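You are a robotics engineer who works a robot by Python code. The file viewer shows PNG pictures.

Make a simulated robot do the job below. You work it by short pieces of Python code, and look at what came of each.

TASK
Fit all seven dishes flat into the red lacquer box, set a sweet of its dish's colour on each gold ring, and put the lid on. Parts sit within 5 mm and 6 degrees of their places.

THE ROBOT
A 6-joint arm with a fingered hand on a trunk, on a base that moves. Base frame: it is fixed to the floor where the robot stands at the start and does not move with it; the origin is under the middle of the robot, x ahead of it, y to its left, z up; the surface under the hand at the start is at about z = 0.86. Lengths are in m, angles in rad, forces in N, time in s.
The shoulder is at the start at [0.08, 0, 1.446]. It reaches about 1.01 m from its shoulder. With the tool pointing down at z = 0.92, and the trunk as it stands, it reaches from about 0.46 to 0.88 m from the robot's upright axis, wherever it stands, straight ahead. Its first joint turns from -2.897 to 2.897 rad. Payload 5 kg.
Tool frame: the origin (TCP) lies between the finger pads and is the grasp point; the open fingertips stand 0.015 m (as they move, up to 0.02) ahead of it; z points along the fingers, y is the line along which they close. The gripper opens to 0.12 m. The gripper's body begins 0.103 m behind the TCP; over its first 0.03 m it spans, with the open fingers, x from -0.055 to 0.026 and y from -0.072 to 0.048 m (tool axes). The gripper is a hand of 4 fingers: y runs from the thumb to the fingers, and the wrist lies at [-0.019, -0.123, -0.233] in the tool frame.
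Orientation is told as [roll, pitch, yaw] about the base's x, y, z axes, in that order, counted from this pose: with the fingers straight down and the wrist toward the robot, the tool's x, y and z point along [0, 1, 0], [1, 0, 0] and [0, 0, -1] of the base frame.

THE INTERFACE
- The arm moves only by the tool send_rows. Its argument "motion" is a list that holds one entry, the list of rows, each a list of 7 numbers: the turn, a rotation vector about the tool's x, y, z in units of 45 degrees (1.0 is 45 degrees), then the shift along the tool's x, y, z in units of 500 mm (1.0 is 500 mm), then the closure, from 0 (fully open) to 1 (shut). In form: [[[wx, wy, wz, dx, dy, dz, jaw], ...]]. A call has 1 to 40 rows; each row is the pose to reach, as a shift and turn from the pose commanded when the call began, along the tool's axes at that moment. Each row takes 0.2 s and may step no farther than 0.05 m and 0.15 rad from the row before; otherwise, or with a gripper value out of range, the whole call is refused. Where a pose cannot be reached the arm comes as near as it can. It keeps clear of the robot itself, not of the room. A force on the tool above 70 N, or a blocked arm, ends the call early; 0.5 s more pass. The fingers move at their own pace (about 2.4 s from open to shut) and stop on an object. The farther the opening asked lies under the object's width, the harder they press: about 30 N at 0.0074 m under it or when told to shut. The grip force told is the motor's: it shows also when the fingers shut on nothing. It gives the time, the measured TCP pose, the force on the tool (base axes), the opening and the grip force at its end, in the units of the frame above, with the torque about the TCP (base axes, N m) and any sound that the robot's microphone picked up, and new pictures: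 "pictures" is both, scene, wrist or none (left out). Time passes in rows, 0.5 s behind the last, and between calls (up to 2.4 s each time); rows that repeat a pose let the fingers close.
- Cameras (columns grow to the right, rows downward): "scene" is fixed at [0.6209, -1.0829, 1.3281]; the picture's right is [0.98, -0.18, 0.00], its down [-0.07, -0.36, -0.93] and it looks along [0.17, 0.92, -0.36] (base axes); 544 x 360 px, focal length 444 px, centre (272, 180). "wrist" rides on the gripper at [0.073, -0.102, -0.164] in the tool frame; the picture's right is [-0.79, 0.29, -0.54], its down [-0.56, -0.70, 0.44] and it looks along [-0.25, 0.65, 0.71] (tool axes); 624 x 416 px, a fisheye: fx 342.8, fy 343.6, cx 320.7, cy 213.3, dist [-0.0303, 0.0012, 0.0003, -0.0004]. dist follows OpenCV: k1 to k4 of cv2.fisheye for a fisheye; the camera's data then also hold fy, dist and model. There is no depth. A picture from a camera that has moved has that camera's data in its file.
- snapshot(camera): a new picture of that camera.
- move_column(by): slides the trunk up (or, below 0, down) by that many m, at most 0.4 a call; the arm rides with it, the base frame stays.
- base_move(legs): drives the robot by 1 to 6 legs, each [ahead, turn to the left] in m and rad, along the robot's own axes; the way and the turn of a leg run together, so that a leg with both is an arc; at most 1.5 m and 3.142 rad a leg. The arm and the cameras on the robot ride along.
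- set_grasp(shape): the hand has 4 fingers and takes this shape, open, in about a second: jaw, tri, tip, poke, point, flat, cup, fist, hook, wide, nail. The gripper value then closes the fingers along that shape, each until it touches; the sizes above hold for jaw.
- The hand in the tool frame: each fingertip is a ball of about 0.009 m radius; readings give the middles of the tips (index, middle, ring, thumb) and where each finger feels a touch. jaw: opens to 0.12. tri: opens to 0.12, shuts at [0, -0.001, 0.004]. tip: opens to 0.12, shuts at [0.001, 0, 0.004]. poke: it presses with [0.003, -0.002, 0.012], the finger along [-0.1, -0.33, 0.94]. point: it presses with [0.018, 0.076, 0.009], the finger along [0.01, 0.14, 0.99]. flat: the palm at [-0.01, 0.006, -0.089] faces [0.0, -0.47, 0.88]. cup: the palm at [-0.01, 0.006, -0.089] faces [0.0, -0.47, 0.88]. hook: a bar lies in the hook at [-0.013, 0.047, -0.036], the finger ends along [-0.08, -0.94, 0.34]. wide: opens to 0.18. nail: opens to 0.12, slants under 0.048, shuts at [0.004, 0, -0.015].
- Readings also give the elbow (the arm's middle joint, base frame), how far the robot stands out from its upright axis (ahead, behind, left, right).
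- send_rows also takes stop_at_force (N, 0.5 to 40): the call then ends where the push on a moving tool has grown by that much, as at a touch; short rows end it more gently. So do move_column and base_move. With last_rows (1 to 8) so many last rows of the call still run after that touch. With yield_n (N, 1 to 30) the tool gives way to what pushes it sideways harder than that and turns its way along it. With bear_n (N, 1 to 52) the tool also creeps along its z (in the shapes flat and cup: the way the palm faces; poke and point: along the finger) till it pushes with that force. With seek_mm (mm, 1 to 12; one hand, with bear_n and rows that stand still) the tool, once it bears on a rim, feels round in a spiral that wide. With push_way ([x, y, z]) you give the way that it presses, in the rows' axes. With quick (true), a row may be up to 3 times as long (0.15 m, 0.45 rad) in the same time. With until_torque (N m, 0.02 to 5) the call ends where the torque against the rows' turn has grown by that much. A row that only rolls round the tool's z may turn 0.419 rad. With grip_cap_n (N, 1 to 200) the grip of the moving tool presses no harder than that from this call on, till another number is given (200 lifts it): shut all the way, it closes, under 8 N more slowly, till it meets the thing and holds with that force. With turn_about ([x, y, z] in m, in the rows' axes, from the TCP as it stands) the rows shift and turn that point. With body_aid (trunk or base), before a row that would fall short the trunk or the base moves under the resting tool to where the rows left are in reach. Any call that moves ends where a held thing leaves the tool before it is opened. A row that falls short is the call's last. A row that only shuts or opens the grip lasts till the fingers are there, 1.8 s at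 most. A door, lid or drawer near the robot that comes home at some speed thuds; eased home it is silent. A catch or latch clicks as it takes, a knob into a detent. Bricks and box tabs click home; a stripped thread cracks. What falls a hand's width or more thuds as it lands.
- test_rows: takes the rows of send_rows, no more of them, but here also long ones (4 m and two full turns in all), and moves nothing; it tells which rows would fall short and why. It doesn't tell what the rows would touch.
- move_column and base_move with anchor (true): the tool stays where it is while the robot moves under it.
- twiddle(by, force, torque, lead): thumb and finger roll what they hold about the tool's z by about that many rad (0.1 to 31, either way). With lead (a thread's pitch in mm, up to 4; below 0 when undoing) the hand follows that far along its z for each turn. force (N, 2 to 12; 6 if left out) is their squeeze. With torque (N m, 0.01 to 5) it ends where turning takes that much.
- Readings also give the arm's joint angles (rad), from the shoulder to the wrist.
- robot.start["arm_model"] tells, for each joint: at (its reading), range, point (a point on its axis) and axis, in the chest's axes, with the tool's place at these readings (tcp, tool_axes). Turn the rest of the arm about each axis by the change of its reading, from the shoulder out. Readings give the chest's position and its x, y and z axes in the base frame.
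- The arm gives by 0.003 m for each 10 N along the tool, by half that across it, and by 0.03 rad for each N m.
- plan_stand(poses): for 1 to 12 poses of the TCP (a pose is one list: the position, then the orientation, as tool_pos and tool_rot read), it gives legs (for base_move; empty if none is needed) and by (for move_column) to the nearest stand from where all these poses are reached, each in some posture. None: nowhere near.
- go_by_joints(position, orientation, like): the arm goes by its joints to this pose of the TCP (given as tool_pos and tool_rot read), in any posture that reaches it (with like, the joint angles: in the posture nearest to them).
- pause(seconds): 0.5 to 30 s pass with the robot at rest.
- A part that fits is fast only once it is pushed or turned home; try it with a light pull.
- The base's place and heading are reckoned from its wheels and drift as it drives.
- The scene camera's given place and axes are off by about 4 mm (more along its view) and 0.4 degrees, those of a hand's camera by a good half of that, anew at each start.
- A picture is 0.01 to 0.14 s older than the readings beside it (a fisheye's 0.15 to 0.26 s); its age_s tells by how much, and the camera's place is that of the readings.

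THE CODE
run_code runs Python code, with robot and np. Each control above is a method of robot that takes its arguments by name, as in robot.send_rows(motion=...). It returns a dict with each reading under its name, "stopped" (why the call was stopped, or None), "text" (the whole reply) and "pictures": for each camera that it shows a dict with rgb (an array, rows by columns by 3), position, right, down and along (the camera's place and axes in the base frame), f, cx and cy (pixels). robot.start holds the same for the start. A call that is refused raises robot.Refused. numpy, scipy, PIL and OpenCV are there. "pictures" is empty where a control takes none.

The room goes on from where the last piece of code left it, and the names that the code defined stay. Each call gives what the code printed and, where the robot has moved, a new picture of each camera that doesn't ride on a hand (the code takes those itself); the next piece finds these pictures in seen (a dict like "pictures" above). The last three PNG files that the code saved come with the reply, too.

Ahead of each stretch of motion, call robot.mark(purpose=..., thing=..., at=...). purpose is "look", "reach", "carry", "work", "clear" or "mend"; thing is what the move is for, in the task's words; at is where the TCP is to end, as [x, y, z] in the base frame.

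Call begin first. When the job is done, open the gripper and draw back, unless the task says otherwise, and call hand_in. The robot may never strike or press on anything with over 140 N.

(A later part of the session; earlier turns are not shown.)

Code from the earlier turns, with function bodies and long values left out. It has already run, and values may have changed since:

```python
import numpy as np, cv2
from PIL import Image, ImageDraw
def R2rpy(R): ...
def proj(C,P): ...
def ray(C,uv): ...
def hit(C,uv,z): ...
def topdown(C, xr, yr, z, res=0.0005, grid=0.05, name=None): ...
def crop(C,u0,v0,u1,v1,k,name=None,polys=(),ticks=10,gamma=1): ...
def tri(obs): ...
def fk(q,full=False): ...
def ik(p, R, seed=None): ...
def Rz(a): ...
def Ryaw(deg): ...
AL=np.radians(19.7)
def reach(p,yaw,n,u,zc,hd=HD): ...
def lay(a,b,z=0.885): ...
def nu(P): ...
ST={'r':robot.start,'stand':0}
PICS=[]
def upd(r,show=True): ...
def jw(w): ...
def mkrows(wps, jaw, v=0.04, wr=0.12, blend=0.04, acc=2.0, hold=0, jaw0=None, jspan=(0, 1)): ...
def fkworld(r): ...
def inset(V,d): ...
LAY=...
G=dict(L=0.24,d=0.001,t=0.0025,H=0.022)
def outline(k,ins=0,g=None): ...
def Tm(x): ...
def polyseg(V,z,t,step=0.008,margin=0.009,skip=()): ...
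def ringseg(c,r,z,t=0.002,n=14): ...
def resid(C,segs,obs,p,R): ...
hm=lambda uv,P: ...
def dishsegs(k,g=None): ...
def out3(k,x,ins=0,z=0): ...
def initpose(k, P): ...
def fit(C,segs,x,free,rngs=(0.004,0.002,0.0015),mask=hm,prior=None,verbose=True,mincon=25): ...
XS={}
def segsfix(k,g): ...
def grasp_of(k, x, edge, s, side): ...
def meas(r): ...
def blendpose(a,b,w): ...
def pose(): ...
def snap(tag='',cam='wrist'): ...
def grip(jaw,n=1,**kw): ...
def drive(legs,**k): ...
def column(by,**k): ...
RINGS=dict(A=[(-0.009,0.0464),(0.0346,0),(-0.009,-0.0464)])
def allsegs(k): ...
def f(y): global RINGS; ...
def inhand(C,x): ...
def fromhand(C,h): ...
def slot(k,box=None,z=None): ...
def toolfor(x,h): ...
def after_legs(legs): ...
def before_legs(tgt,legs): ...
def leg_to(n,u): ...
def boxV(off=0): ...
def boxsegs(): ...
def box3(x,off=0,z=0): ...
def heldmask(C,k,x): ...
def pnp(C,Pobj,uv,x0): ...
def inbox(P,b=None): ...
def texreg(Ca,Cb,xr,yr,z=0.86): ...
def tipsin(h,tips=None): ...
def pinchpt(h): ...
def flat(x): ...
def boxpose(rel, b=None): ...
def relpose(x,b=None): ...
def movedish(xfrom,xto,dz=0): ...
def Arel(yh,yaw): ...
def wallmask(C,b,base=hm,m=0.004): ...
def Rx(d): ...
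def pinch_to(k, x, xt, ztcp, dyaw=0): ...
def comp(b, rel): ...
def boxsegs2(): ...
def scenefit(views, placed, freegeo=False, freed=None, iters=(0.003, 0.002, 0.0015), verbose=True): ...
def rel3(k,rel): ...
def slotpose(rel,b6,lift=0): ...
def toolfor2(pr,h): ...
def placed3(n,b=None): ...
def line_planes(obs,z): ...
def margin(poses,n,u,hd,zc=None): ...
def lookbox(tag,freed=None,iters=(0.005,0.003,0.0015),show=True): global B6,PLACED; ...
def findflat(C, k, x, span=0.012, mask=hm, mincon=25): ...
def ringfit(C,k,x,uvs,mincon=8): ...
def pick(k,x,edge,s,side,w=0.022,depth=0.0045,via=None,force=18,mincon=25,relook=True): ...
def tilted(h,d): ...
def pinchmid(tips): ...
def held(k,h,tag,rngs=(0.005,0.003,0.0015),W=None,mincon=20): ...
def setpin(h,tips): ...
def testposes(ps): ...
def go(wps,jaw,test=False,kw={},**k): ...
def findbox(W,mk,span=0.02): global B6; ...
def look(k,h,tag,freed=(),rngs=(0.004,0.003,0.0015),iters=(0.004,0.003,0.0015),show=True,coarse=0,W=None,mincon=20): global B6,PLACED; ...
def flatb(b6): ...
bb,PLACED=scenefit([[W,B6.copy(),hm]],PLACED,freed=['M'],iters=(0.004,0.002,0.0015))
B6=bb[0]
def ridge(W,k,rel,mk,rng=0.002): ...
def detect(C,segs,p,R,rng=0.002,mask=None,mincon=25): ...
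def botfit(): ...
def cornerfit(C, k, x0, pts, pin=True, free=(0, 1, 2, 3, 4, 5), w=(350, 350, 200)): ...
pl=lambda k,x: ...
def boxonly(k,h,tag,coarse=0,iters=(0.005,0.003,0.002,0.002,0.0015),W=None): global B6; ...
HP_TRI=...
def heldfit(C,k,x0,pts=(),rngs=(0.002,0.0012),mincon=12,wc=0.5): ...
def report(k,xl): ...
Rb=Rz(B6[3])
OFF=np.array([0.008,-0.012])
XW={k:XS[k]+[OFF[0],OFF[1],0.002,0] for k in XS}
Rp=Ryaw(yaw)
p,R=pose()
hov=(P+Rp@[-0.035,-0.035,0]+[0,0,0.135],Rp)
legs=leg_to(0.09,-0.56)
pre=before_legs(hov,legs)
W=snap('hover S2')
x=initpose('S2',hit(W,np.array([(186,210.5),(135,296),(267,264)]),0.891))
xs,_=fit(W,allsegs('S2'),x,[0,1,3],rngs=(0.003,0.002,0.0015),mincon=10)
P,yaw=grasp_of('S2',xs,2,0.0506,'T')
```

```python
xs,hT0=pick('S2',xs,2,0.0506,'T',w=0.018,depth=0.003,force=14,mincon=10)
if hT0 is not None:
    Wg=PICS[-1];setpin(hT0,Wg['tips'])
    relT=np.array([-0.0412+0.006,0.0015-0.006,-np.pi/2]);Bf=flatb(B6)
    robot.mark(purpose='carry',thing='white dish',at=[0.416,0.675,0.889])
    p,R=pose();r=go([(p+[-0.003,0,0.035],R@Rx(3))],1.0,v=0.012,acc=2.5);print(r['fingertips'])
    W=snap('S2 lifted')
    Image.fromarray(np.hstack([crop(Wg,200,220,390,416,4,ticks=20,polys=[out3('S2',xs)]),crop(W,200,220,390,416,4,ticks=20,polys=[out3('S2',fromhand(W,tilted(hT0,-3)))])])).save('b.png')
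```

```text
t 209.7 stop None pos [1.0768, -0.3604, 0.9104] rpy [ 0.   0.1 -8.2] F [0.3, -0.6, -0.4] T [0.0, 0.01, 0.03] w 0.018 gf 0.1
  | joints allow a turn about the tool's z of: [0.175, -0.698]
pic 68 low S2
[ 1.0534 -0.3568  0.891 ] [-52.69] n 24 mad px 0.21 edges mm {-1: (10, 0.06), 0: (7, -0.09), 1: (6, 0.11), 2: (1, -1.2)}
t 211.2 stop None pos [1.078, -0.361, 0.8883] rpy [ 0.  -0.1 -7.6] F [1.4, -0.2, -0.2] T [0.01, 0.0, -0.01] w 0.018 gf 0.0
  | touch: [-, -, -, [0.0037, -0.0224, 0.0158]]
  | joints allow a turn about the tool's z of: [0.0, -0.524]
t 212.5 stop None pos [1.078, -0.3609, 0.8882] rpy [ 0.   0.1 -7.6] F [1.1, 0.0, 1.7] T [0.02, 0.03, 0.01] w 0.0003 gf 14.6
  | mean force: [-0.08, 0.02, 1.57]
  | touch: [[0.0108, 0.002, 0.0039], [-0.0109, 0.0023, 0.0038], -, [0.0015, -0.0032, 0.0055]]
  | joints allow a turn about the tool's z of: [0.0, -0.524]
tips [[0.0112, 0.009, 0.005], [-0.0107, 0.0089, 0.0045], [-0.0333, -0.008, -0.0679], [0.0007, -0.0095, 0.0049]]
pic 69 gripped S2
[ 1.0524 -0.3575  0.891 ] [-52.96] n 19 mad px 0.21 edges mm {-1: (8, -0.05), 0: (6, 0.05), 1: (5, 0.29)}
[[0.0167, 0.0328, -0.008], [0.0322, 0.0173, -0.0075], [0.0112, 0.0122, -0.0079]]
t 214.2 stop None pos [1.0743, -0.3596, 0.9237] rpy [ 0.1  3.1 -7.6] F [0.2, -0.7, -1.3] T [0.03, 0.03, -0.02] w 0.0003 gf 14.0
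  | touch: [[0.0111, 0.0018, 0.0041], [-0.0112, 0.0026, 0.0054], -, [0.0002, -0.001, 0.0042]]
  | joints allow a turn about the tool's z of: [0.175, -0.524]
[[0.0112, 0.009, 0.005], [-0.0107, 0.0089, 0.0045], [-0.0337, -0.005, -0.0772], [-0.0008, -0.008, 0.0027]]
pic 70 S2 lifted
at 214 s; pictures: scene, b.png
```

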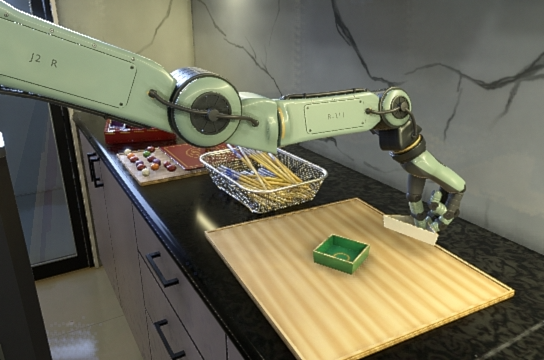

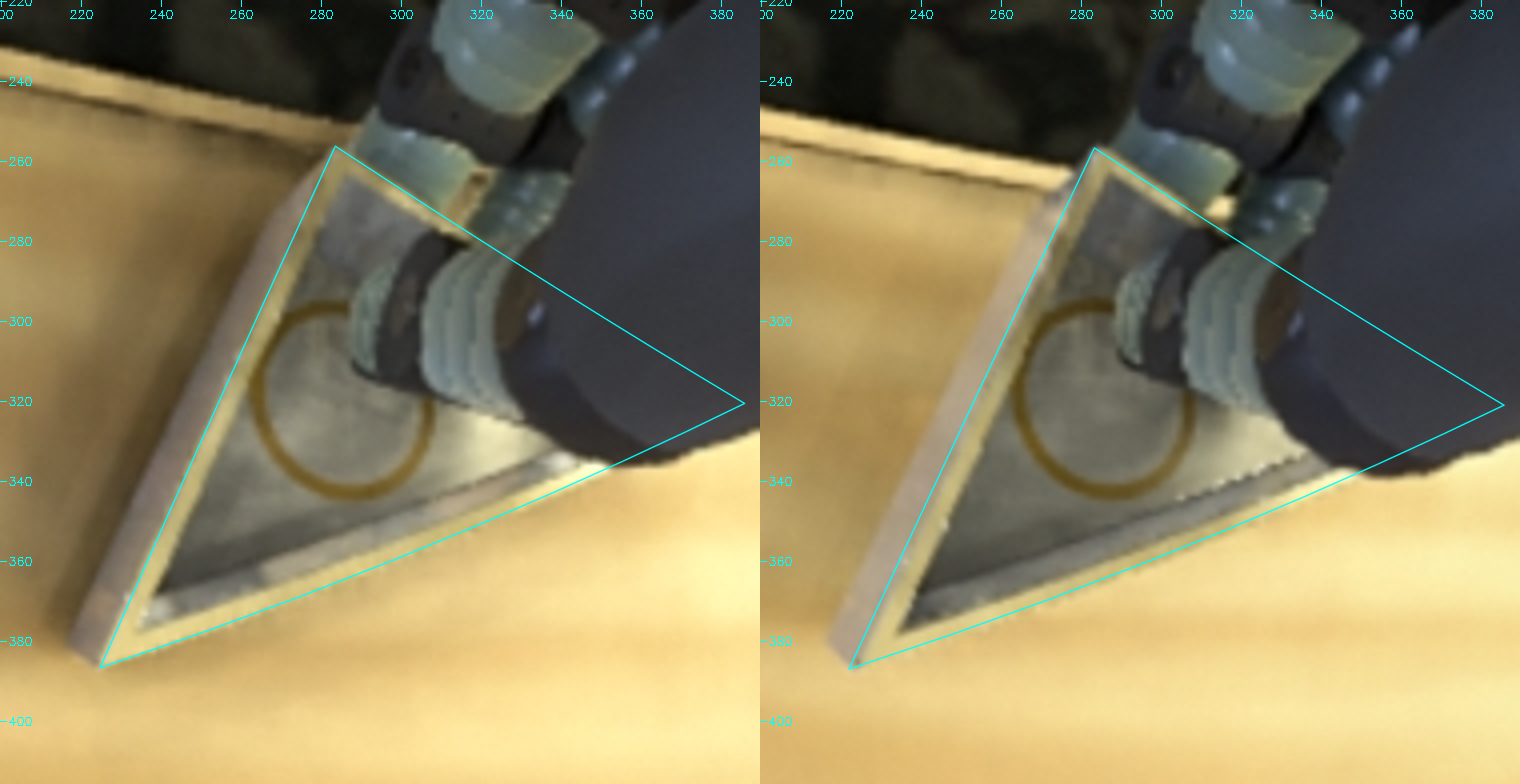

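```python
xl,hT=heldfit(W,'S2',fromhand(W,tilted(hT0,-2)),[(0,'r',(283.5,256.5)),(1,'r',(223,387)),(1,'b',(216.5,380))],mincon=10)
hov=toolfor2(slotpose(relT,Bf,0.108),hT);dn=toolfor2(slotpose(relT,Bf,0),hT)
legs=leg_to(0.035,0.55);p0,h0_,p1,h1_=after_legs(legs);pre=before_legs(hov,legs);print(legs,np.degrees(h1_-AL),pre[0],np.degrees(R2rpy(pre[1])))
print(margin([hov,dn],0.035,0.55,h1_),testposes([pre,before_legs(dn,legs)]))
p,R=pose()
wps=[(p+[-0.1,0.02,0.05],blendpose((p,R),pre,0.3)[1]),pre]
r=go(wps,1.0,v=0.038,wr=0.125,acc=3,blend=0.08)
r=drive(legs)
W=boxonly('S2',hT,'S2 over box',coarse=0.02)
xl,hT2=heldfit(W,'S2',fromhand(W,hT),mincon=10);report('S2',xl)
crop(W,0,0,624,416,2,'a.png',ticks=50,gamma=0.7,polys=[box3(B6),out3('S2',xl)]+[placed3(n) for n in PLACED])
```

```text
held 13 mad 0.17 pin [0.6 0.1 1.2] turn [-2.3  0.2 -0.3]
[[-1.106000357109425, -0.007987482515628695]] -88.33962665764803 [ 0.82513157 -0.35025326  0.99672777] [ -0.21607154   2.28788399 -38.90576688]
ok(el1.75 j5-1.99 j60.9) ok(el1.61 j5-1.77 j61.0) every row is in reach
t 216.7 stop None pos [0.8264, -0.3504, 0.9977] rpy [ -0.1   2.2 -38.7] F [0.4, 0.2, -0.9] T [0.01, -0.01, -0.01] w 0.0003 gf 14.1
  | touch: [[0.0107, 0.0022, 0.0038], [-0.0115, 0.0025, 0.0053], -, [0.0002, -0.0012, 0.0033]]
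  | joints allow a turn about the tool's z of: [0.0, -2.269]
t 223.1 stop None pos [0.4156, 0.6897, 0.9957] rpy [ -0.3   2.3 -39.8] F [-0.3, -0.5, -0.8] T [-0.02, 0.0, 0.01] w 0.0003 gf 14.0
  | touch: [[0.0111, 0.0021, 0.0047], [-0.0102, 0.0017, 0.0057], -, [0.0, -0.0005, 0.0031]]
base n,u,head [0.0355 0.5741] -88.91 q [-1.749, 0.539, 0.0, 1.747, -0.63, -1.983, 0.883]
pic 71 S2 over box
coarse [ 6.1411273e+03 -4.4000000e-03  4.0000000e-03 -1.7500000e-02]
box [0.4296 0.7005 0.9043] [4.89 0.38 0.18] {'box': 53, 'A': 72, 'B': 102, 'M': 24, 'P': 20, 'S1': 14}
  A [ 1.2 80.9] -89.88
  B [80.1 -1.5] 180.3
  M [-81.2 -80.6] -90.04
  P [-91.2  31.9] 90.01
  S1 [ 59.2 -99.8] -90.7
  mad 0.117 Li 0.2404 dz 0.0135
held 17 mad 0.16 pin [ 0.9  1.  -1.5] turn [-5.1  0.4  0.3]
  bottom [[2.4, 8.4, 71.5], [-51.8, 62.9, 67.4], [-52.2, -45.9, 71.8]]
  rim [[3.3, 9.4, 96.4], [-54.0, 67.0, 91.9], [-54.4, -48.0, 96.6]]
  rel [-35.2   9.5  95. ] [-90.21  -2.08  -2.33]
at 223 s; pictures: scene, a.png
```

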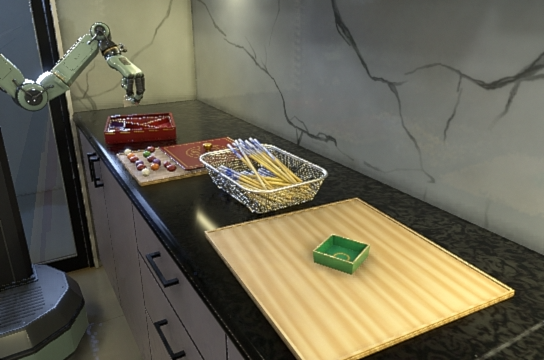

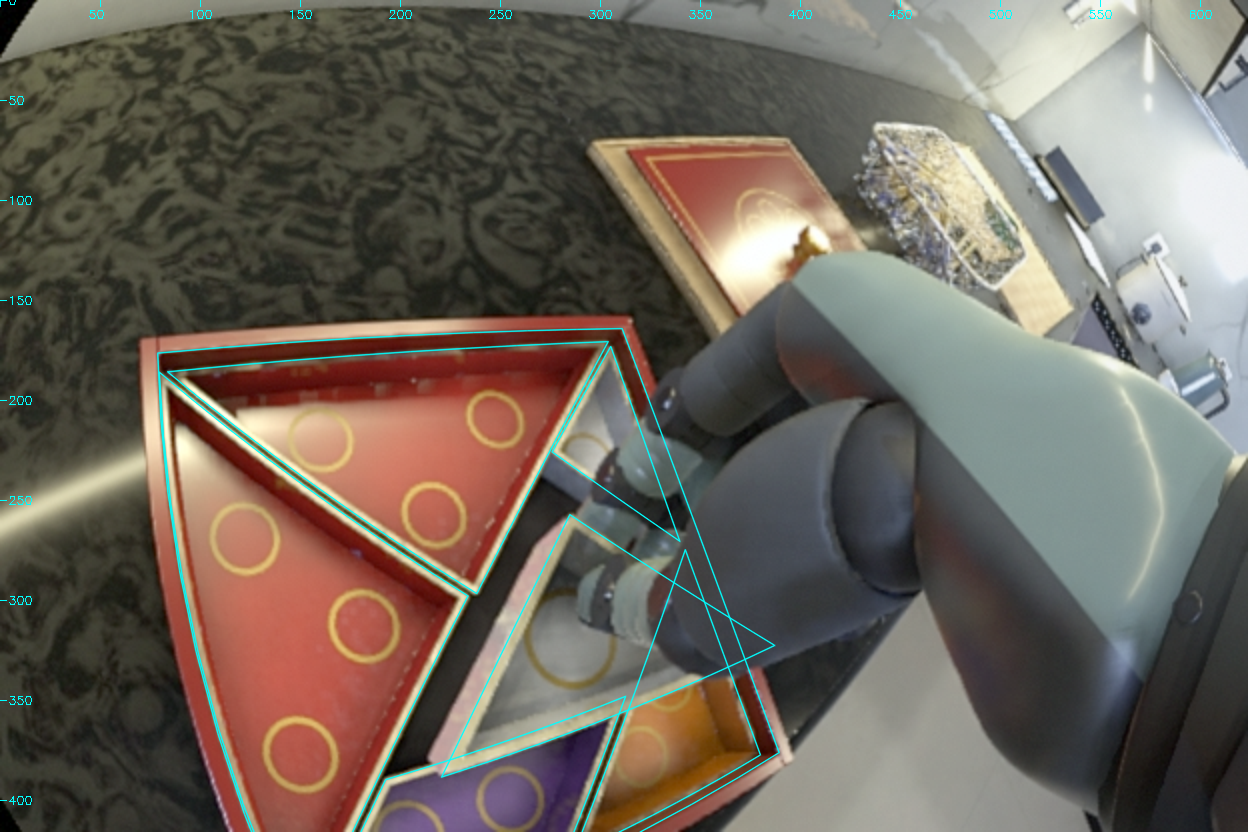

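```python
import inspect
print(hT, hT2, relT, B6, PLACED, ST.keys())
print(pose())
```

```text
(array([-0.00055748, -0.02606588, -0.00177812]), array([[-0.70689916,  0.7073043 , -0.00376814],
       [ 0.70685183,  0.70623427, -0.0399205 ],
       [-0.02557475, -0.03088329, -0.99919575]])) (array([-4.16944587e-05, -2.74147247e-02, -2.38981746e-03]), array([[-0.71434266,  0.69976656, -0.00642785],
       [ 0.69744055,  0.71115511, -0.08851602],
       [-0.05736935, -0.06771381, -0.99605401]])) [-0.0352     -0.0045     -1.57079633] [0.42959278 0.70053834 0.90432484 0.08526876 0.00661114 0.00313027] {'A': ('A', array([ 1.24716791e-03,  8.09487826e-02, -1.56864465e+00])), 'B': ('A', array([ 8.01260869e-02, -1.50803482e-03,  3.14675706e+00])), 'M': ('M', array([-0.08119612, -0.0805705 , -1.57153623])), 'P': ('P', array([-0.09116513,  0.03188686,  1.57088428])), 'S1': ('S1', array([ 0.05923795, -0.0997788 , -1.58305388]))} dict_keys(['r', 'stand', 'jaw', 'cmd', 'gain', 'snapped', 'h0', 'pin'])
(array([0.41500972, 0.68890807, 0.99592988]), array([[ 0.63890415,  0.76845529, -0.03574859],
       [ 0.76925696, -0.63859574,  0.02095732],
       [-0.00672413, -0.04088957, -0.99914105]]))
at 223 s; pictures: none, as the robot has not moved
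```

```python
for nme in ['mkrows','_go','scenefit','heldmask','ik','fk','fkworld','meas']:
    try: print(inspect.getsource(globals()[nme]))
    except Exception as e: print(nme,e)
print(LAY); print(XS); print(ST['r']['text'])
import matplotlib
matplotlib.use('Agg')
import matplotlib.pyplot as plt
fig,ax=plt.subplots(figsize=(7,7))
for n,(k,rel) in list(PLACED.items())+[('S2',('S2',relT)),('Q',('Q',[0,-0.06,np.pi/2]))]:
    V=rel3(k,rel);V=np.vstack([V,V[:1]]);ax.plot(V[:,0],V[:,1]);ax.text(rel[0],rel[1],n)
    print(n,np.round(rel3(k,rel)*1e3,1).tolist())
ax.plot(*(np.array([[1,1],[1,-1],[-1,-1],[-1,1],[1,1]]).T*0.1202),'k');ax.set_aspect(1);ax.grid();plt.savefig('a.png')
```

```text
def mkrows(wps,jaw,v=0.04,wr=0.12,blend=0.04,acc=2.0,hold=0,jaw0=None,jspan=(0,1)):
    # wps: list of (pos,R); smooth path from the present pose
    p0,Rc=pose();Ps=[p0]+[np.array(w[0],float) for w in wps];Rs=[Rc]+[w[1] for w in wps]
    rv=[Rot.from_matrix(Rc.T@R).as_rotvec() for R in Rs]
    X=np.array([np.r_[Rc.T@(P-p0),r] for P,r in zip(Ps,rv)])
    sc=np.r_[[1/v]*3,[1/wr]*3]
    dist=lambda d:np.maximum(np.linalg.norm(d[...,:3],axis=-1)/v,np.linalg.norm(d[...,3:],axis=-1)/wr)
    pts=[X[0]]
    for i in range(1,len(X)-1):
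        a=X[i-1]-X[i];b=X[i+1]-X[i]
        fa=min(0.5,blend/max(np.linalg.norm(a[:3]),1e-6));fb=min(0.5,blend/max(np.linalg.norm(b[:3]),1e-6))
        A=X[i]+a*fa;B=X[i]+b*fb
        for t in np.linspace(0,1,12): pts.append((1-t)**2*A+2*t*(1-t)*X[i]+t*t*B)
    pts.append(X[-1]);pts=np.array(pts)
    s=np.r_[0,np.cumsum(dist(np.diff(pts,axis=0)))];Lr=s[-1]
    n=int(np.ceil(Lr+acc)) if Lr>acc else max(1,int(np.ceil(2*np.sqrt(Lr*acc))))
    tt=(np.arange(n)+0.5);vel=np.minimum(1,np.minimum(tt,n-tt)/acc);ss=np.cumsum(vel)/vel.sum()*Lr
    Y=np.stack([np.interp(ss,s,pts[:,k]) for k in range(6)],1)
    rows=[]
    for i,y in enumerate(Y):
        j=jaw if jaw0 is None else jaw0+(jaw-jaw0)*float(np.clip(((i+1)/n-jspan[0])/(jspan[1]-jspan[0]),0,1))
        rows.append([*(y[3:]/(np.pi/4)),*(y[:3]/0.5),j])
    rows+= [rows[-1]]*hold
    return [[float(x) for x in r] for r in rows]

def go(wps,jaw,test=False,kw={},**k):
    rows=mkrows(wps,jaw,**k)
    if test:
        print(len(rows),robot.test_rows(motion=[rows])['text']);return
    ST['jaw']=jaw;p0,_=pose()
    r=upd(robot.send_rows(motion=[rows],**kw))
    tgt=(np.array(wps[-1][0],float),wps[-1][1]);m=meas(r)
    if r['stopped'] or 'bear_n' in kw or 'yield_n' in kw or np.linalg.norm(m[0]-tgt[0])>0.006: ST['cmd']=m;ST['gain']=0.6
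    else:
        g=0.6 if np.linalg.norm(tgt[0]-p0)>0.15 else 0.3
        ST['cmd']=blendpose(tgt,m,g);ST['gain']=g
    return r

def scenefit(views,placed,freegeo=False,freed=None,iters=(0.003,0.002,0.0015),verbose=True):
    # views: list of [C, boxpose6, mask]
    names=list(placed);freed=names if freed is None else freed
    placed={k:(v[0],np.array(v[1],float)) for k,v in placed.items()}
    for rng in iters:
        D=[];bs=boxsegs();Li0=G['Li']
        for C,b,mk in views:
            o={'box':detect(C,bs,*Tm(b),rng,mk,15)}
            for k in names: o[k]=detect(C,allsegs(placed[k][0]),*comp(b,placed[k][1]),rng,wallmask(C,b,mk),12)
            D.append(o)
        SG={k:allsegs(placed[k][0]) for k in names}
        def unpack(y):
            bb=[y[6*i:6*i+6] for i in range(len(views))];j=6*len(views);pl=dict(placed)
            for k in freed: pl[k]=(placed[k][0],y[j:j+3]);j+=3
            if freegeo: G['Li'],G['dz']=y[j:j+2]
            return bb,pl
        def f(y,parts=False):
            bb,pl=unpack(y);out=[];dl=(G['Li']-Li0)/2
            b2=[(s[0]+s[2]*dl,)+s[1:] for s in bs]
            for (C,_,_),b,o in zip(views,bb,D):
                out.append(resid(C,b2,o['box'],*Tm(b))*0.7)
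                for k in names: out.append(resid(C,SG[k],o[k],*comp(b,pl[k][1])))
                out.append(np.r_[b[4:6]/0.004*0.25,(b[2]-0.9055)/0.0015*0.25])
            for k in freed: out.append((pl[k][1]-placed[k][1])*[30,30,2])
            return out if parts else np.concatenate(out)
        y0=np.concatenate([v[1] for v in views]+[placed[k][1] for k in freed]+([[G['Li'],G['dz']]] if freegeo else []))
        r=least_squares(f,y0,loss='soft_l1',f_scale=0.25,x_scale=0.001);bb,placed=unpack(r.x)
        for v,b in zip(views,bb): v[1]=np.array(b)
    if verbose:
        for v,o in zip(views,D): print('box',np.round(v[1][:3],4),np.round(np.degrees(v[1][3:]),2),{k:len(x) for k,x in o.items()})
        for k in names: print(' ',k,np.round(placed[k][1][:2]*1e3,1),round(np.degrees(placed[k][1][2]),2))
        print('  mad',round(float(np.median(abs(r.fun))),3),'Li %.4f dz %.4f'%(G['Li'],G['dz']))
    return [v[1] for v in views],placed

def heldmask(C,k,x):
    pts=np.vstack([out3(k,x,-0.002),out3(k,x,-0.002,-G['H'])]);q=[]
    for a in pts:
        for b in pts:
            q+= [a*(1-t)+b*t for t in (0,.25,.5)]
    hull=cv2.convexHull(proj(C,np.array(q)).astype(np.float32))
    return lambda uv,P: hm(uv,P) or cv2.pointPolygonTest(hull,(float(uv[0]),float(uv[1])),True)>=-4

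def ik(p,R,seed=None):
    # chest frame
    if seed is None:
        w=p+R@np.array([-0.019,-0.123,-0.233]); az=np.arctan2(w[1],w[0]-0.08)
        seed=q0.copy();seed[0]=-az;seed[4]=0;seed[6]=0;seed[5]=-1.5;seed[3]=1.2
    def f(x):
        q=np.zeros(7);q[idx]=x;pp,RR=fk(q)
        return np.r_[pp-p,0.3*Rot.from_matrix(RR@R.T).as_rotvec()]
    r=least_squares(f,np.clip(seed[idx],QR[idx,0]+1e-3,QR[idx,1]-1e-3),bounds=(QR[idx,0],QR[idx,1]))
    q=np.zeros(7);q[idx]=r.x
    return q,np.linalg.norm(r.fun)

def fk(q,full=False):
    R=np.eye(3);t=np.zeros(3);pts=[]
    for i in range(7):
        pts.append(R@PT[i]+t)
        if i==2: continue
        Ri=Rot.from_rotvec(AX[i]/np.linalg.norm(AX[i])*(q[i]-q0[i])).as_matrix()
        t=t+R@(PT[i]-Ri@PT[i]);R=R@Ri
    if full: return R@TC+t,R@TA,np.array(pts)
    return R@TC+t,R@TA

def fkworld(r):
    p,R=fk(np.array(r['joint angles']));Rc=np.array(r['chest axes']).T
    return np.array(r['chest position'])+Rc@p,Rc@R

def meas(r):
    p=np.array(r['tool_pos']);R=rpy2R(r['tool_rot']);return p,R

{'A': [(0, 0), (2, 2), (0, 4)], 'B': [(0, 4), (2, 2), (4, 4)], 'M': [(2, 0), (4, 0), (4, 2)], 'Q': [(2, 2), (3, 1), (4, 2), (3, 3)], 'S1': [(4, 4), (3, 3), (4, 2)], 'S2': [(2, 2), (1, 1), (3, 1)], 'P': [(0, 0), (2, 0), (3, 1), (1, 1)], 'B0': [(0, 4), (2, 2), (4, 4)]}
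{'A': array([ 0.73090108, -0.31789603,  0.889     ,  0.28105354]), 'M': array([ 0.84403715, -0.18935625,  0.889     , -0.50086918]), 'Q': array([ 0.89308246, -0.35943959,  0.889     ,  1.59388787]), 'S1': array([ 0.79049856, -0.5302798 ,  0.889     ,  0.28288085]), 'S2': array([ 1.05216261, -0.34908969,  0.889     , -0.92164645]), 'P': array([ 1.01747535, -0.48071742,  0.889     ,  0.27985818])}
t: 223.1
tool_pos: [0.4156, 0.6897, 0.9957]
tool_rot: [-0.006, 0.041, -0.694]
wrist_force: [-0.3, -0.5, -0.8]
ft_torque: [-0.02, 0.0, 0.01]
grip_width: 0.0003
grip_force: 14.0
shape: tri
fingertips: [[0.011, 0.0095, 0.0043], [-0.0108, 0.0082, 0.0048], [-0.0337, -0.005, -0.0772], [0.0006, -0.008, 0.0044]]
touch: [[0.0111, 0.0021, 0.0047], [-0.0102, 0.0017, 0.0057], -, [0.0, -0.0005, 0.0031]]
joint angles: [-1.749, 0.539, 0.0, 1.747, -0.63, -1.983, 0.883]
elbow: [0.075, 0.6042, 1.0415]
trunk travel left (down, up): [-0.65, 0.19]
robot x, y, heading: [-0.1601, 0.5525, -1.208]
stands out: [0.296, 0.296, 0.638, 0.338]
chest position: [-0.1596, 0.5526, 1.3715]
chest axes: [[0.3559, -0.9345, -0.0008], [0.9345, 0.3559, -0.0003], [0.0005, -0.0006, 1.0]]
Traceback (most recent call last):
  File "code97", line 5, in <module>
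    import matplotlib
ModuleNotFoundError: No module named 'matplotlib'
at 223 s; pictures: none, as the robot has not moved
```

```python
def plan(extra=(),name='a.png',pts=()):
    im=np.full((760,760,3),255,np.uint8);T=lambda V:np.round(np.array(V)[:,:2]*[3000,-3000]+380).astype(np.int32)
    cv2.polylines(im,[T(np.array([[1,1],[1,-1],[-1,-1],[-1,1]])*0.1202)],True,(0,0,0),1)
    for n,(k,rel) in list(PLACED.items())+list(extra):
        cv2.polylines(im,[T(rel3(k,rel))],True,(200,0,0) if n in PLACED else (0,0,220),1);cv2.putText(im,n,tuple(int(v) for v in T([rel[:2]])[0]),0,0.6,(0,0,0))
        print(n,np.round(rel3(k,rel)*1e3,1).tolist())
        for c in RINGS[k]:
            cc=np.array(rel[:2])+Rz(rel[2])[:2,:2]@c;cv2.circle(im,tuple(int(v) for v in T([cc])[0]),44,(200,160,0))
    for p in pts: cv2.circle(im,tuple(int(v) for v in T([p])[0]),27,(0,150,0))
    Image.fromarray(im).save(name)
print(RINGS)
plan([('S2',('S2',relT)),('Q',('Q',[0,-0.06,np.pi/2]))])
W=boxonly('S2',hT,'S2 hover again')
xl=fromhand(W,hT);report('S2',xl)
crop(W,0,0,624,416,2,'b.png',ticks=50,gamma=0.7,polys=[out3('S2',xl),box3(B6)]+[placed3(n) for n in PLACED])
```

```text
{'A': [(np.float64(-0.008412277013291886), np.float64(0.04673130463163093)), (np.float64(0.03567270472837547), 0), (np.float64(-0.008412277013291886), np.float64(-0.04673130463163093))], 'B': None, 'M': [array([-0.015 , -0.0151]), array([0.0155, 0.0154])], 'P': [array([ 0.0252, -0.0003]), array([-0.0253, -0.0003])], 'S1': [(-0.0046, 0)], 'S2': [(0, 0.0046)], 'Q': [(0, 0)]}
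A [[-116.4, 119.7], [1.4, 2.4], [118.7, 120.2]]
B [[118.5, 116.3], [1.5, -1.9], [119.7, -118.9]]
M [[-120.1, -3.0], [-120.2, -119.5], [-3.6, -119.6]]
P [[-62.2, -55.7], [-62.2, 61.5], [-120.2, 119.5], [-120.2, 2.3]]
S1 [[116.6, -119.5], [59.7, -61.2], [1.4, -118.1]]
S2 [[3.4, -4.5], [-54.2, 53.1], [-54.2, -62.1]]
Q [[-0.0, -118.6], [58.6, -60.0], [0.0, -1.4], [-58.6, -60.0]]
pic 72 S2 hover again
box [0.4296 0.7005 0.9043] [4.88 0.39 0.19] {'box': 53, 'A': 72, 'B': 102, 'M': 24, 'P': 20, 'S1': 14}
  A [ 1.2 80.9] -89.88
  B [80.1 -1.5] 180.3
  M [-81.2 -80.6] -90.04
  P [-91.2  31.9] 90.01
  S1 [ 59.2 -99.8] -90.7
  mad 0.115 Li 0.2404 dz 0.0135
  bottom [[2.1, 8.2, 69.5], [-52.7, 62.3, 69.0], [-51.9, -46.6, 70.0]]
  rim [[3.9, 8.4, 94.3], [-54.1, 65.6, 93.8], [-53.2, -49.6, 94.8]]
  rel [-34.6   8.2  94.3] [-89.58   0.    -0.48]
at 223 s; pictures: a.png, b.png
```

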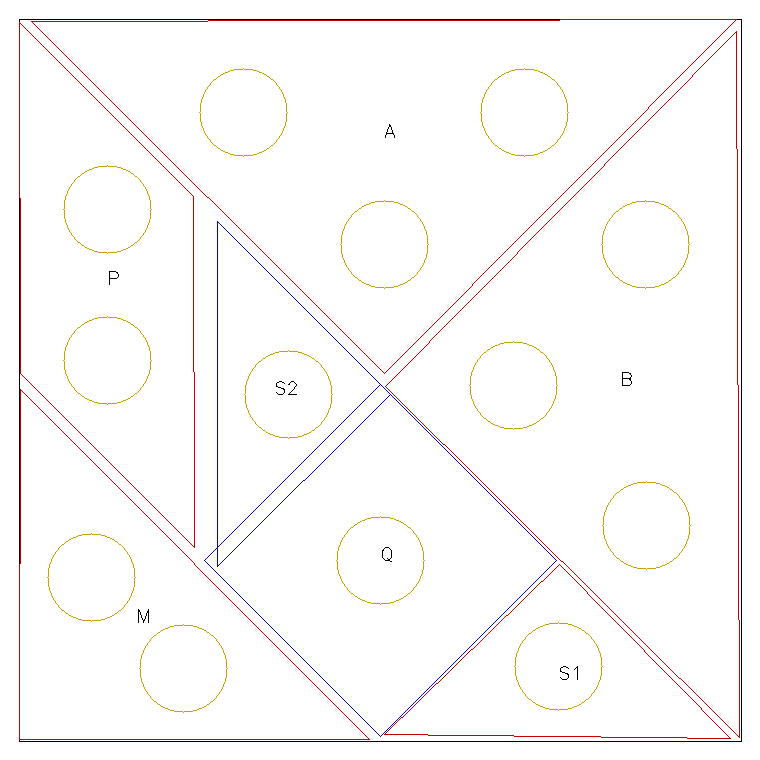

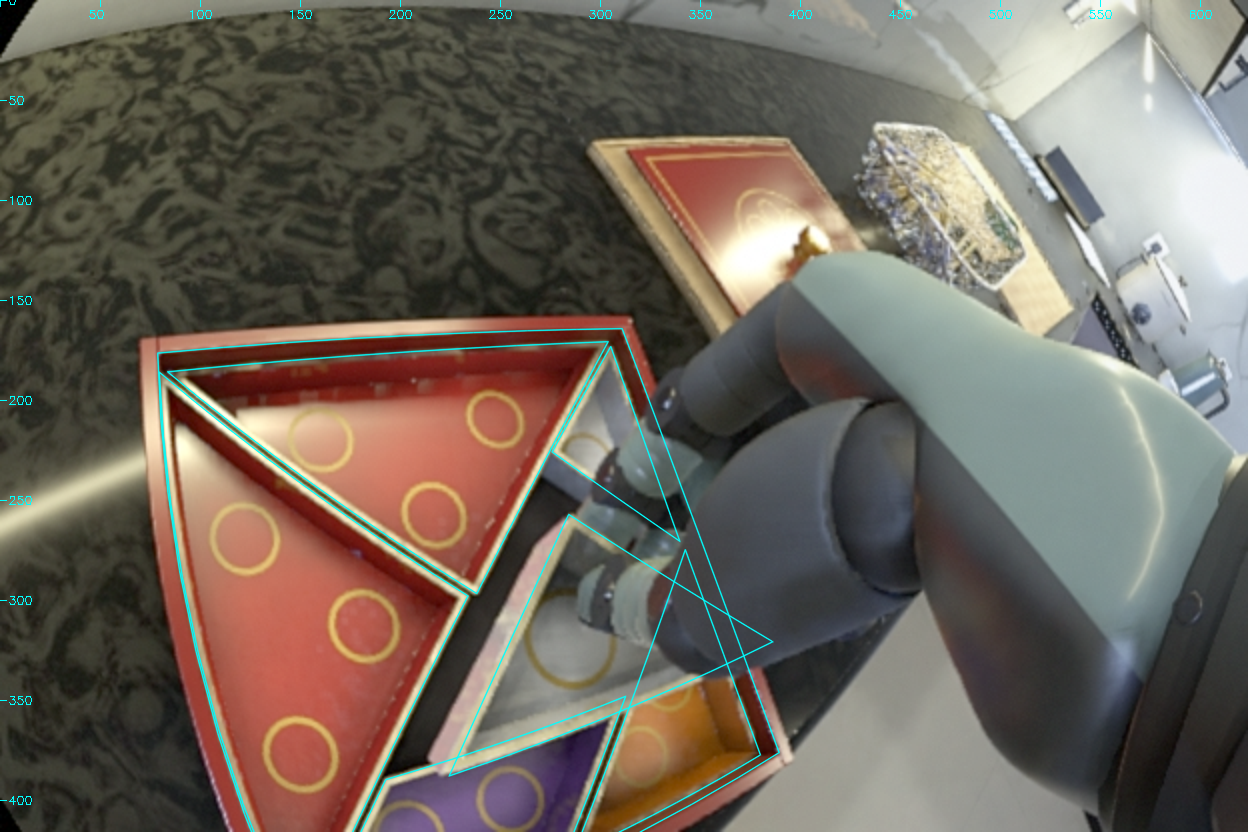

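```python
relT=np.array([-0.0355,-0.0052,-np.pi/2])
tg=toolfor2(slotpose(relT,flatb(B6),0.032),hT);print(tg[0],np.degrees(R2rpy(tg[1])))
robot.mark(purpose='carry',thing='second white dish',at=[float(v) for v in tg[0]])
go([tg],1.0,v=0.02,kw=dict(stop_at_force=5))
W=boxonly('S2',hT,'S2 low')
xl=fromhand(W,hT);report('S2',xl)
xl2,h2=heldfit(W,'S2',xl);report('S2',xl2)
crop(W,120,180,440,416,4,'b.png',ticks=20,gamma=0.7,polys=[out3('S2',xl),out3('S2',xl,G['tap'],-G['H']),box3(B6)]+[placed3(n) for n in PLACED])
crop(W,120,180,440,416,4,'a.png',ticks=20,gamma=0.7)
```

```text
[0.41487356 0.67600922 0.92072777] [ -0.21607154   2.28788399 -40.1403181 ]
t 226.7 stop None pos [0.4156, 0.6739, 0.9227] rpy [ -0.3   2.3 -40.2] F [0.4, 0.3, -1.4] T [0.02, -0.03, 0.02] w 0.0003 gf 14.4
  | touch: [[0.0109, 0.0018, 0.0034], [-0.0117, 0.0023, 0.0057], -, [0.0004, -0.0009, 0.0038]]
  | joints allow a turn about the tool's z of: [0.349, -2.618]
pic 73 S2 low
box [0.4299 0.7027 0.9026] [4.93 0.24 0.08] {'box': 55, 'A': 70, 'B': 104, 'M': 13, 'P': 13, 'S1': 14}
  A [ 1.2 80.9] -89.88
  B [80.1 -1.5] 180.3
  M [-81.2 -80.6] -90.04
  P [-91.2  31.9] 90.01
  S1 [ 59.2 -99.8] -90.7
  mad 0.148 Li 0.2404 dz 0.0135
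  bottom [[1.2, -8.5, -3.2], [-53.2, 46.0, -3.4], [-53.4, -62.9, -2.8]]
  rim [[3.0, -8.4, 21.6], [-54.5, 49.2, 21.4], [-54.7, -65.9, 22.0]]
  rel [-35.6  -8.4  21.7] [-9.008e+01  4.000e-02 -3.100e-01]
held 19 mad 0.13 pin [ 1.   0.9 -1.7] turn [-5.5  0.5  0.3]
  bottom [[1.6, -8.4, -0.9], [-52.1, 46.7, -5.4], [-53.5, -62.1, -0.9]]
  rim [[2.4, -7.3, 23.9], [-54.4, 50.9, 19.1], [-55.9, -64.2, 23.9]]
  rel [-36.2  -6.9  22.3] [-90.76  -2.37  -2.42]
at 227 s; pictures: scene, b.png, a.png
```

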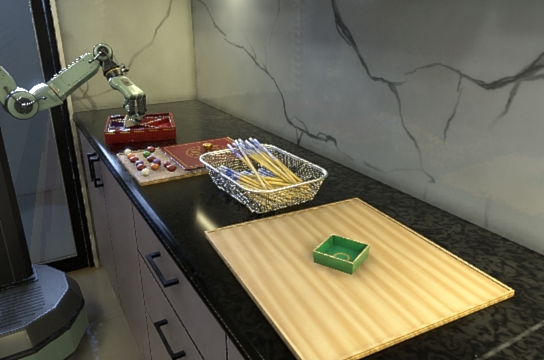

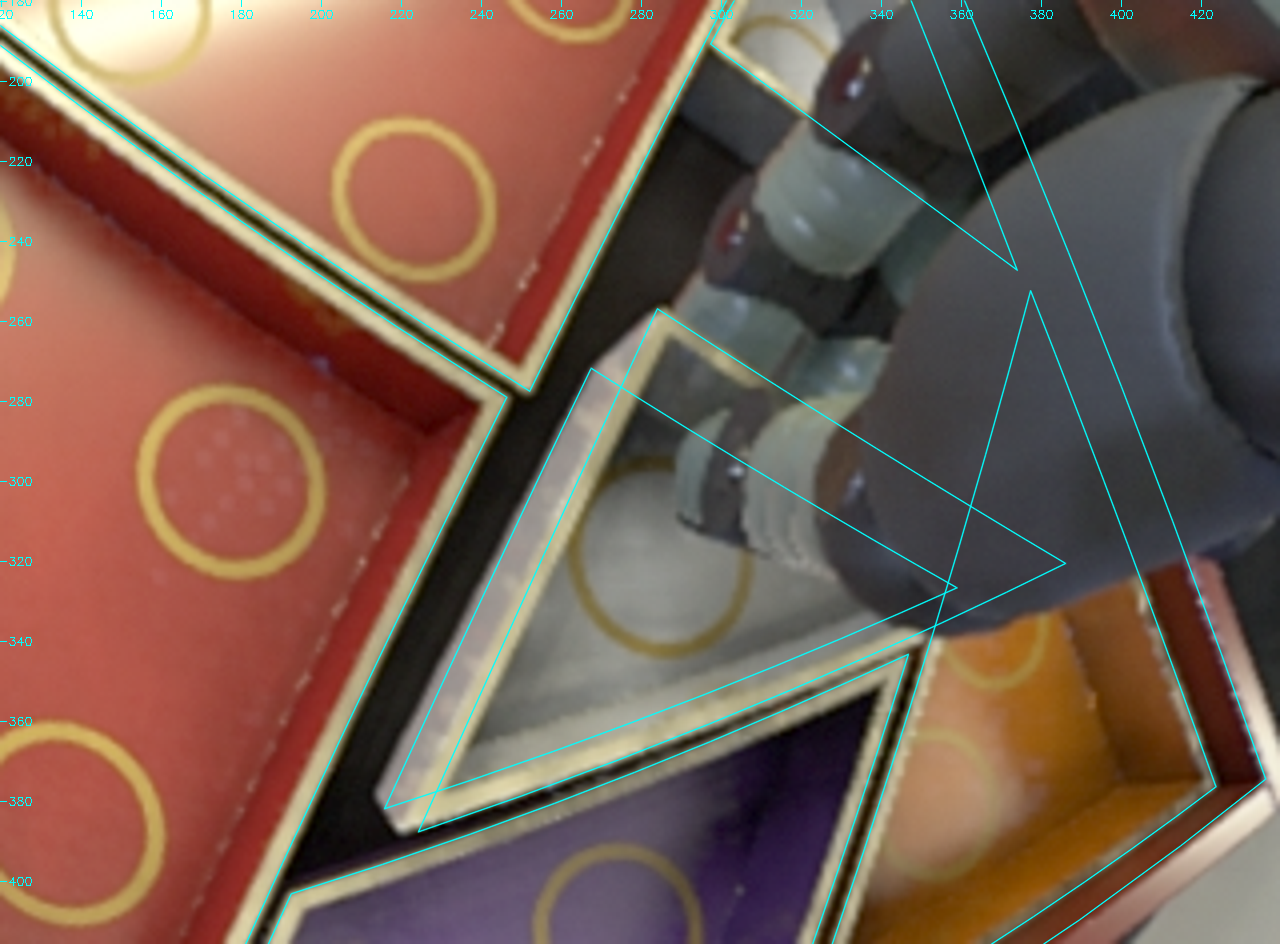

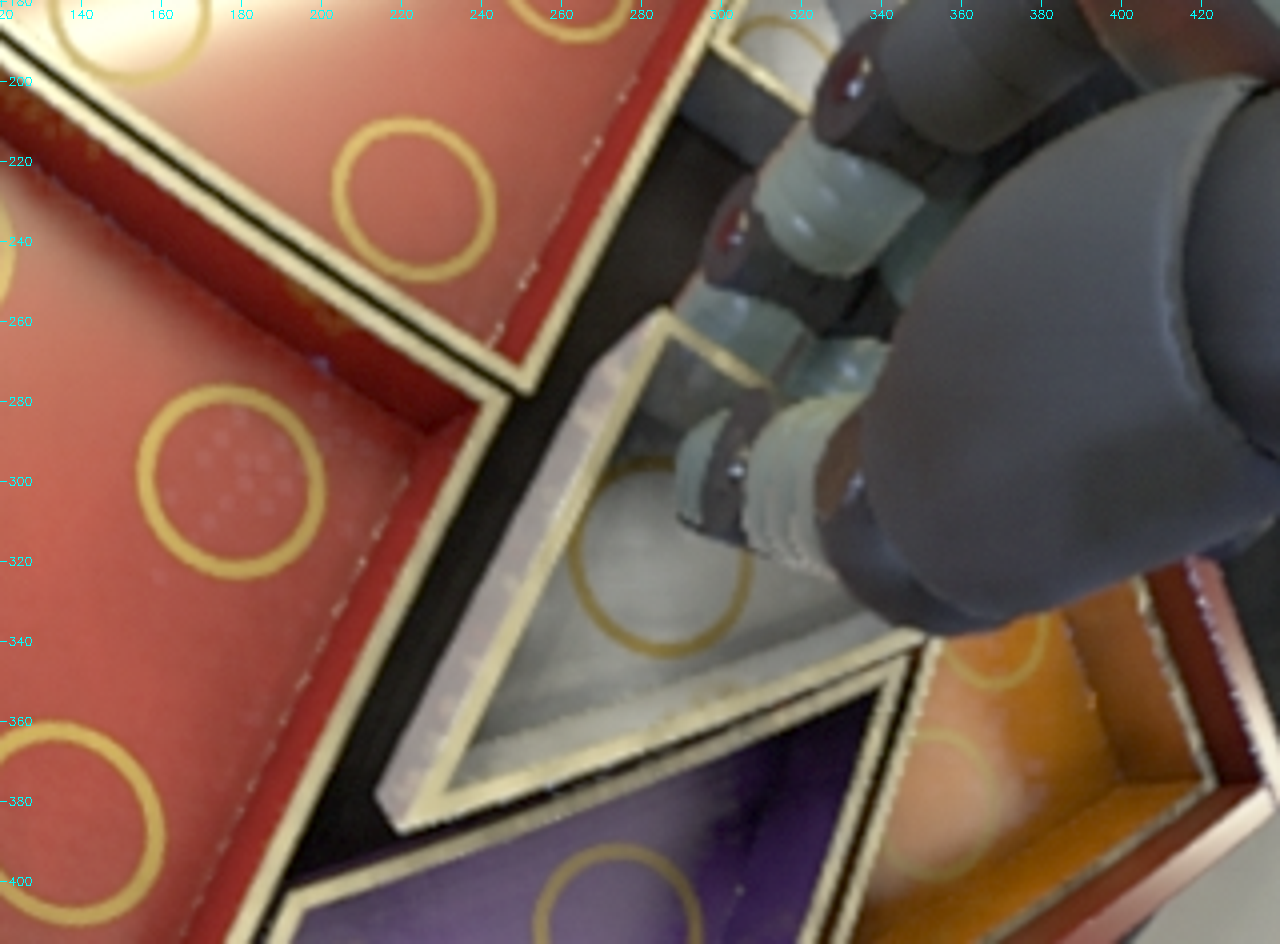

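```python
hT=blendpose(hT,h2,0.5)
xl=fromhand(W,hT);report('S2',xl)
t1=toolfor2(slotpose(relT,B6,0.029),hT);t2=toolfor2(slotpose(relT,B6,0.004),hT);print(t1[0],t2[0])
robot.mark(purpose='carry',thing='second white dish',at=[float(v) for v in t2[0]])
r=go([t1,t2],1.0,v=0.005,blend=0.003,acc=1,kw=dict(stop_at_force=4))
W=boxonly('S2',hT,'S2 in')
xl=fromhand(W,hT);report('S2',xl)
xl2,h2=heldfit(W,'S2',xl);report('S2',xl2)
crop(W,120,180,440,416,4,'b.png',ticks=20,gamma=0.7,polys=[out3('S2',xl2),box3(B6)]+[placed3(n) for n in PLACED])
```

```text
bottom [[1.4, -8.5, -2.0], [-52.7, 46.3, -4.4], [-53.4, -62.5, -1.9]]
  rim [[2.7, -7.9, 22.8], [-54.5, 50.1, 20.2], [-55.3, -65.1, 23.0]]
  rel [-35.9  -7.6  22. ] [-90.41  -1.17  -1.36]
[0.41558054 0.67758206 0.91414865] [0.41554705 0.67768851 0.88914889]
t 228.8 stop None pos [0.4149, 0.6787, 0.8902] rpy [ -0.1   3.8 -39.9] F [0.3, 0.3, -0.4] T [0.03, -0.05, -0.01] w 0.0003 gf 14.1
  | touch: [[0.0102, 0.0025, 0.0037], [-0.0107, 0.0019, 0.0052], -, [0.0004, -0.0007, 0.0031]]
  | joints allow a turn about the tool's z of: [0.524, -2.967]
pic 74 S2 in
box [0.4298 0.7011 0.9041] [4.95 0.19 0.16] {'box': 53, 'A': 58, 'B': 103, 'M': 17, 'P': 19, 'S1': 11}
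  A [ 1.2 80.9] -89.88
  B [80.1 -1.5] 180.3
  M [-81.2 -80.6] -90.04
  P [-91.2  31.9] 90.01
  S1 [ 59.2 -99.8] -90.7
  mad 0.166 Li 0.2404 dz 0.0135
  bottom [[1.3, -3.2, -35.6], [-53.1, 51.3, -35.8], [-53.3, -57.6, -35.9]]
  rim [[3.0, -3.2, -10.8], [-54.5, 54.4, -11.0], [-54.6, -60.8, -11.1]]
  rel [-35.6  -3.2 -10.9] [-9.007e+01 -2.100e-01  5.000e-02]
held 18 mad 0.16 pin [ 0.8  0.7 -1.1] turn [-6.3  0.3  0.2]
  bottom [[1.4, -3.5, -35.0], [-52.7, 51.1, -38.4], [-53.2, -57.8, -35.2]]
  rim [[2.4, -2.8, -10.1], [-54.8, 54.9, -13.7], [-55.4, -60.2, -10.4]]
  rel [-36.1  -2.7 -11.4] [-90.26  -1.91  -1.65]
at 229 s; pictures: scene, b.png
```

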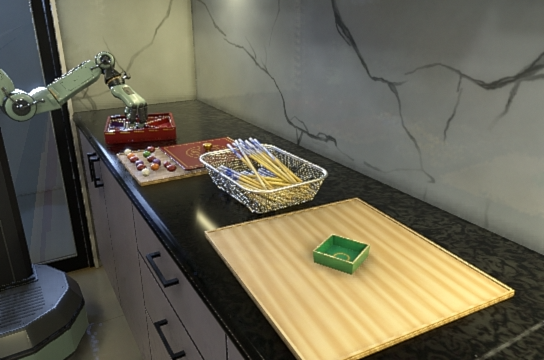

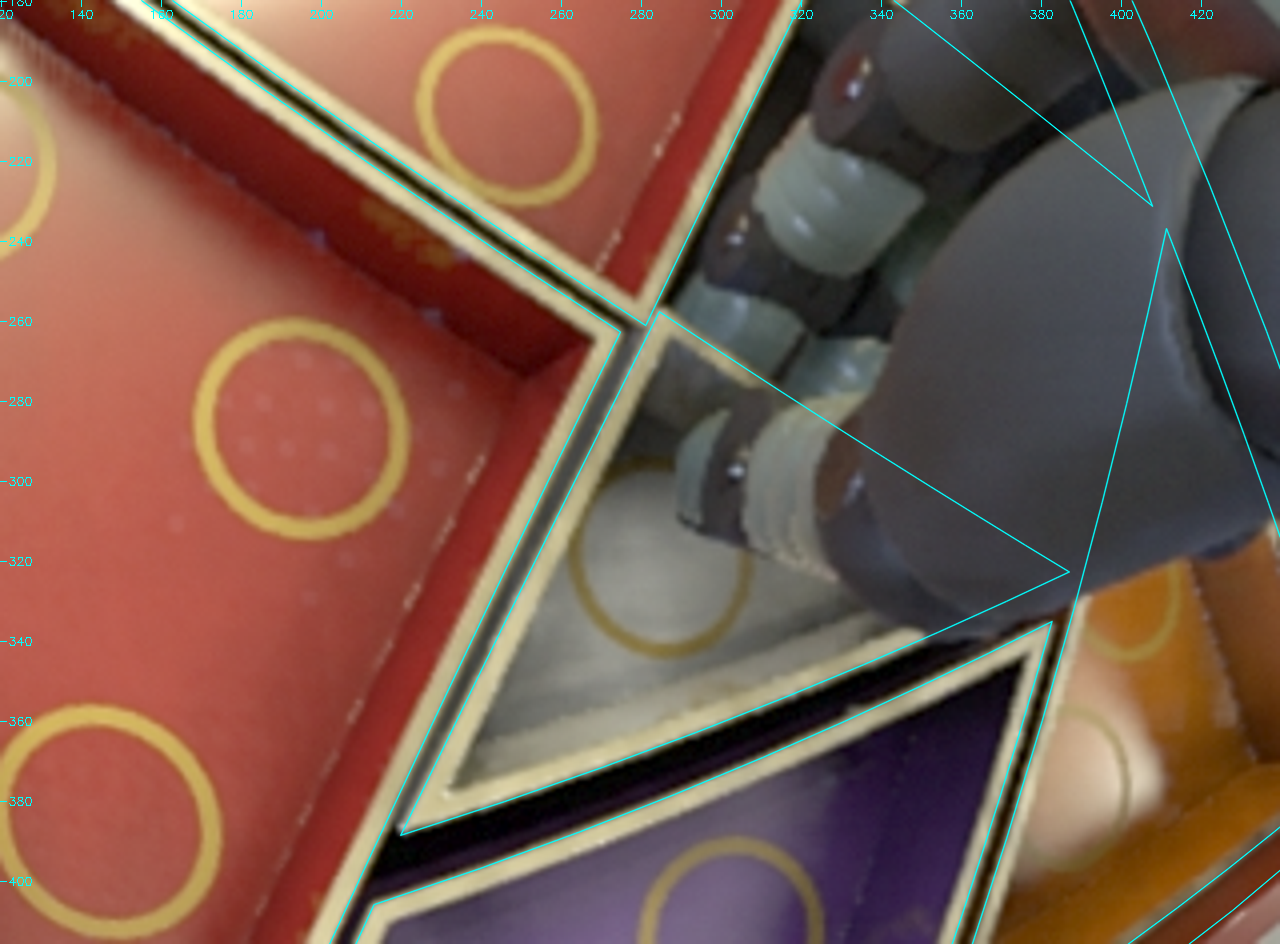

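```python
p,R=pose();Rb=Tm(B6)[1]
tgt=p+Rb@[-0.0064,0.0052,-0.0022]
robot.mark(purpose='carry',thing='second white dish',at=[float(v) for v in tgt])
r=go([(tgt,R)],1.0,v=0.004,acc=1,kw=dict(stop_at_force=4))
W=boxonly('S2',hT,'S2 slid')
xl2,h2=heldfit(W,'S2',fromhand(W,h2));report('S2',xl2)
crop(W,120,180,440,416,4,'b.png',ticks=20,gamma=0.7,polys=[out3('S2',xl2),box3(B6)]+[placed3(n) for n in PLACED])
```

```text
t 230.0 stop None pos [0.4096, 0.6827, 0.8878] rpy [ -0.1   3.8 -39.9] F [1.1, -0.4, -1.2] T [-0.01, 0.01, 0.04] w 0.0003 gf 14.0
  | touch: [[0.011, 0.002, 0.0037], [-0.0105, 0.0023, 0.0049], -, [0.0001, -0.0007, 0.0031]]
  | joints allow a turn about the tool's z of: [0.524, -2.967]
pic 75 S2 slid
box [0.4288 0.7018 0.9045] [4.92 0.13 0.19] {'box': 55, 'A': 61, 'B': 102, 'M': 15, 'P': 14, 'S1': 13}
  A [ 1.2 80.9] -89.88
  B [80.1 -1.5] 180.3
  M [-81.2 -80.6] -90.04
  P [-91.2  31.9] 90.01
  S1 [ 59.2 -99.8] -90.7
  mad 0.165 Li 0.2404 dz 0.0135
held 19 mad 0.13 pin [ 0.7  0.8 -0.8] turn [-6.5 -0.5  0.4]
  bottom [[-3.6, 0.5, -37.2], [-57.6, 55.3, -41.0], [-58.5, -53.5, -36.5]]
  rim [[-2.5, 1.5, -12.4], [-59.5, 59.5, -16.3], [-60.5, -55.6, -11.7]]
  rel [-41.    1.8 -13.5] [-90.51  -1.56  -2.35]
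at 230 s; pictures: scene, b.png
```

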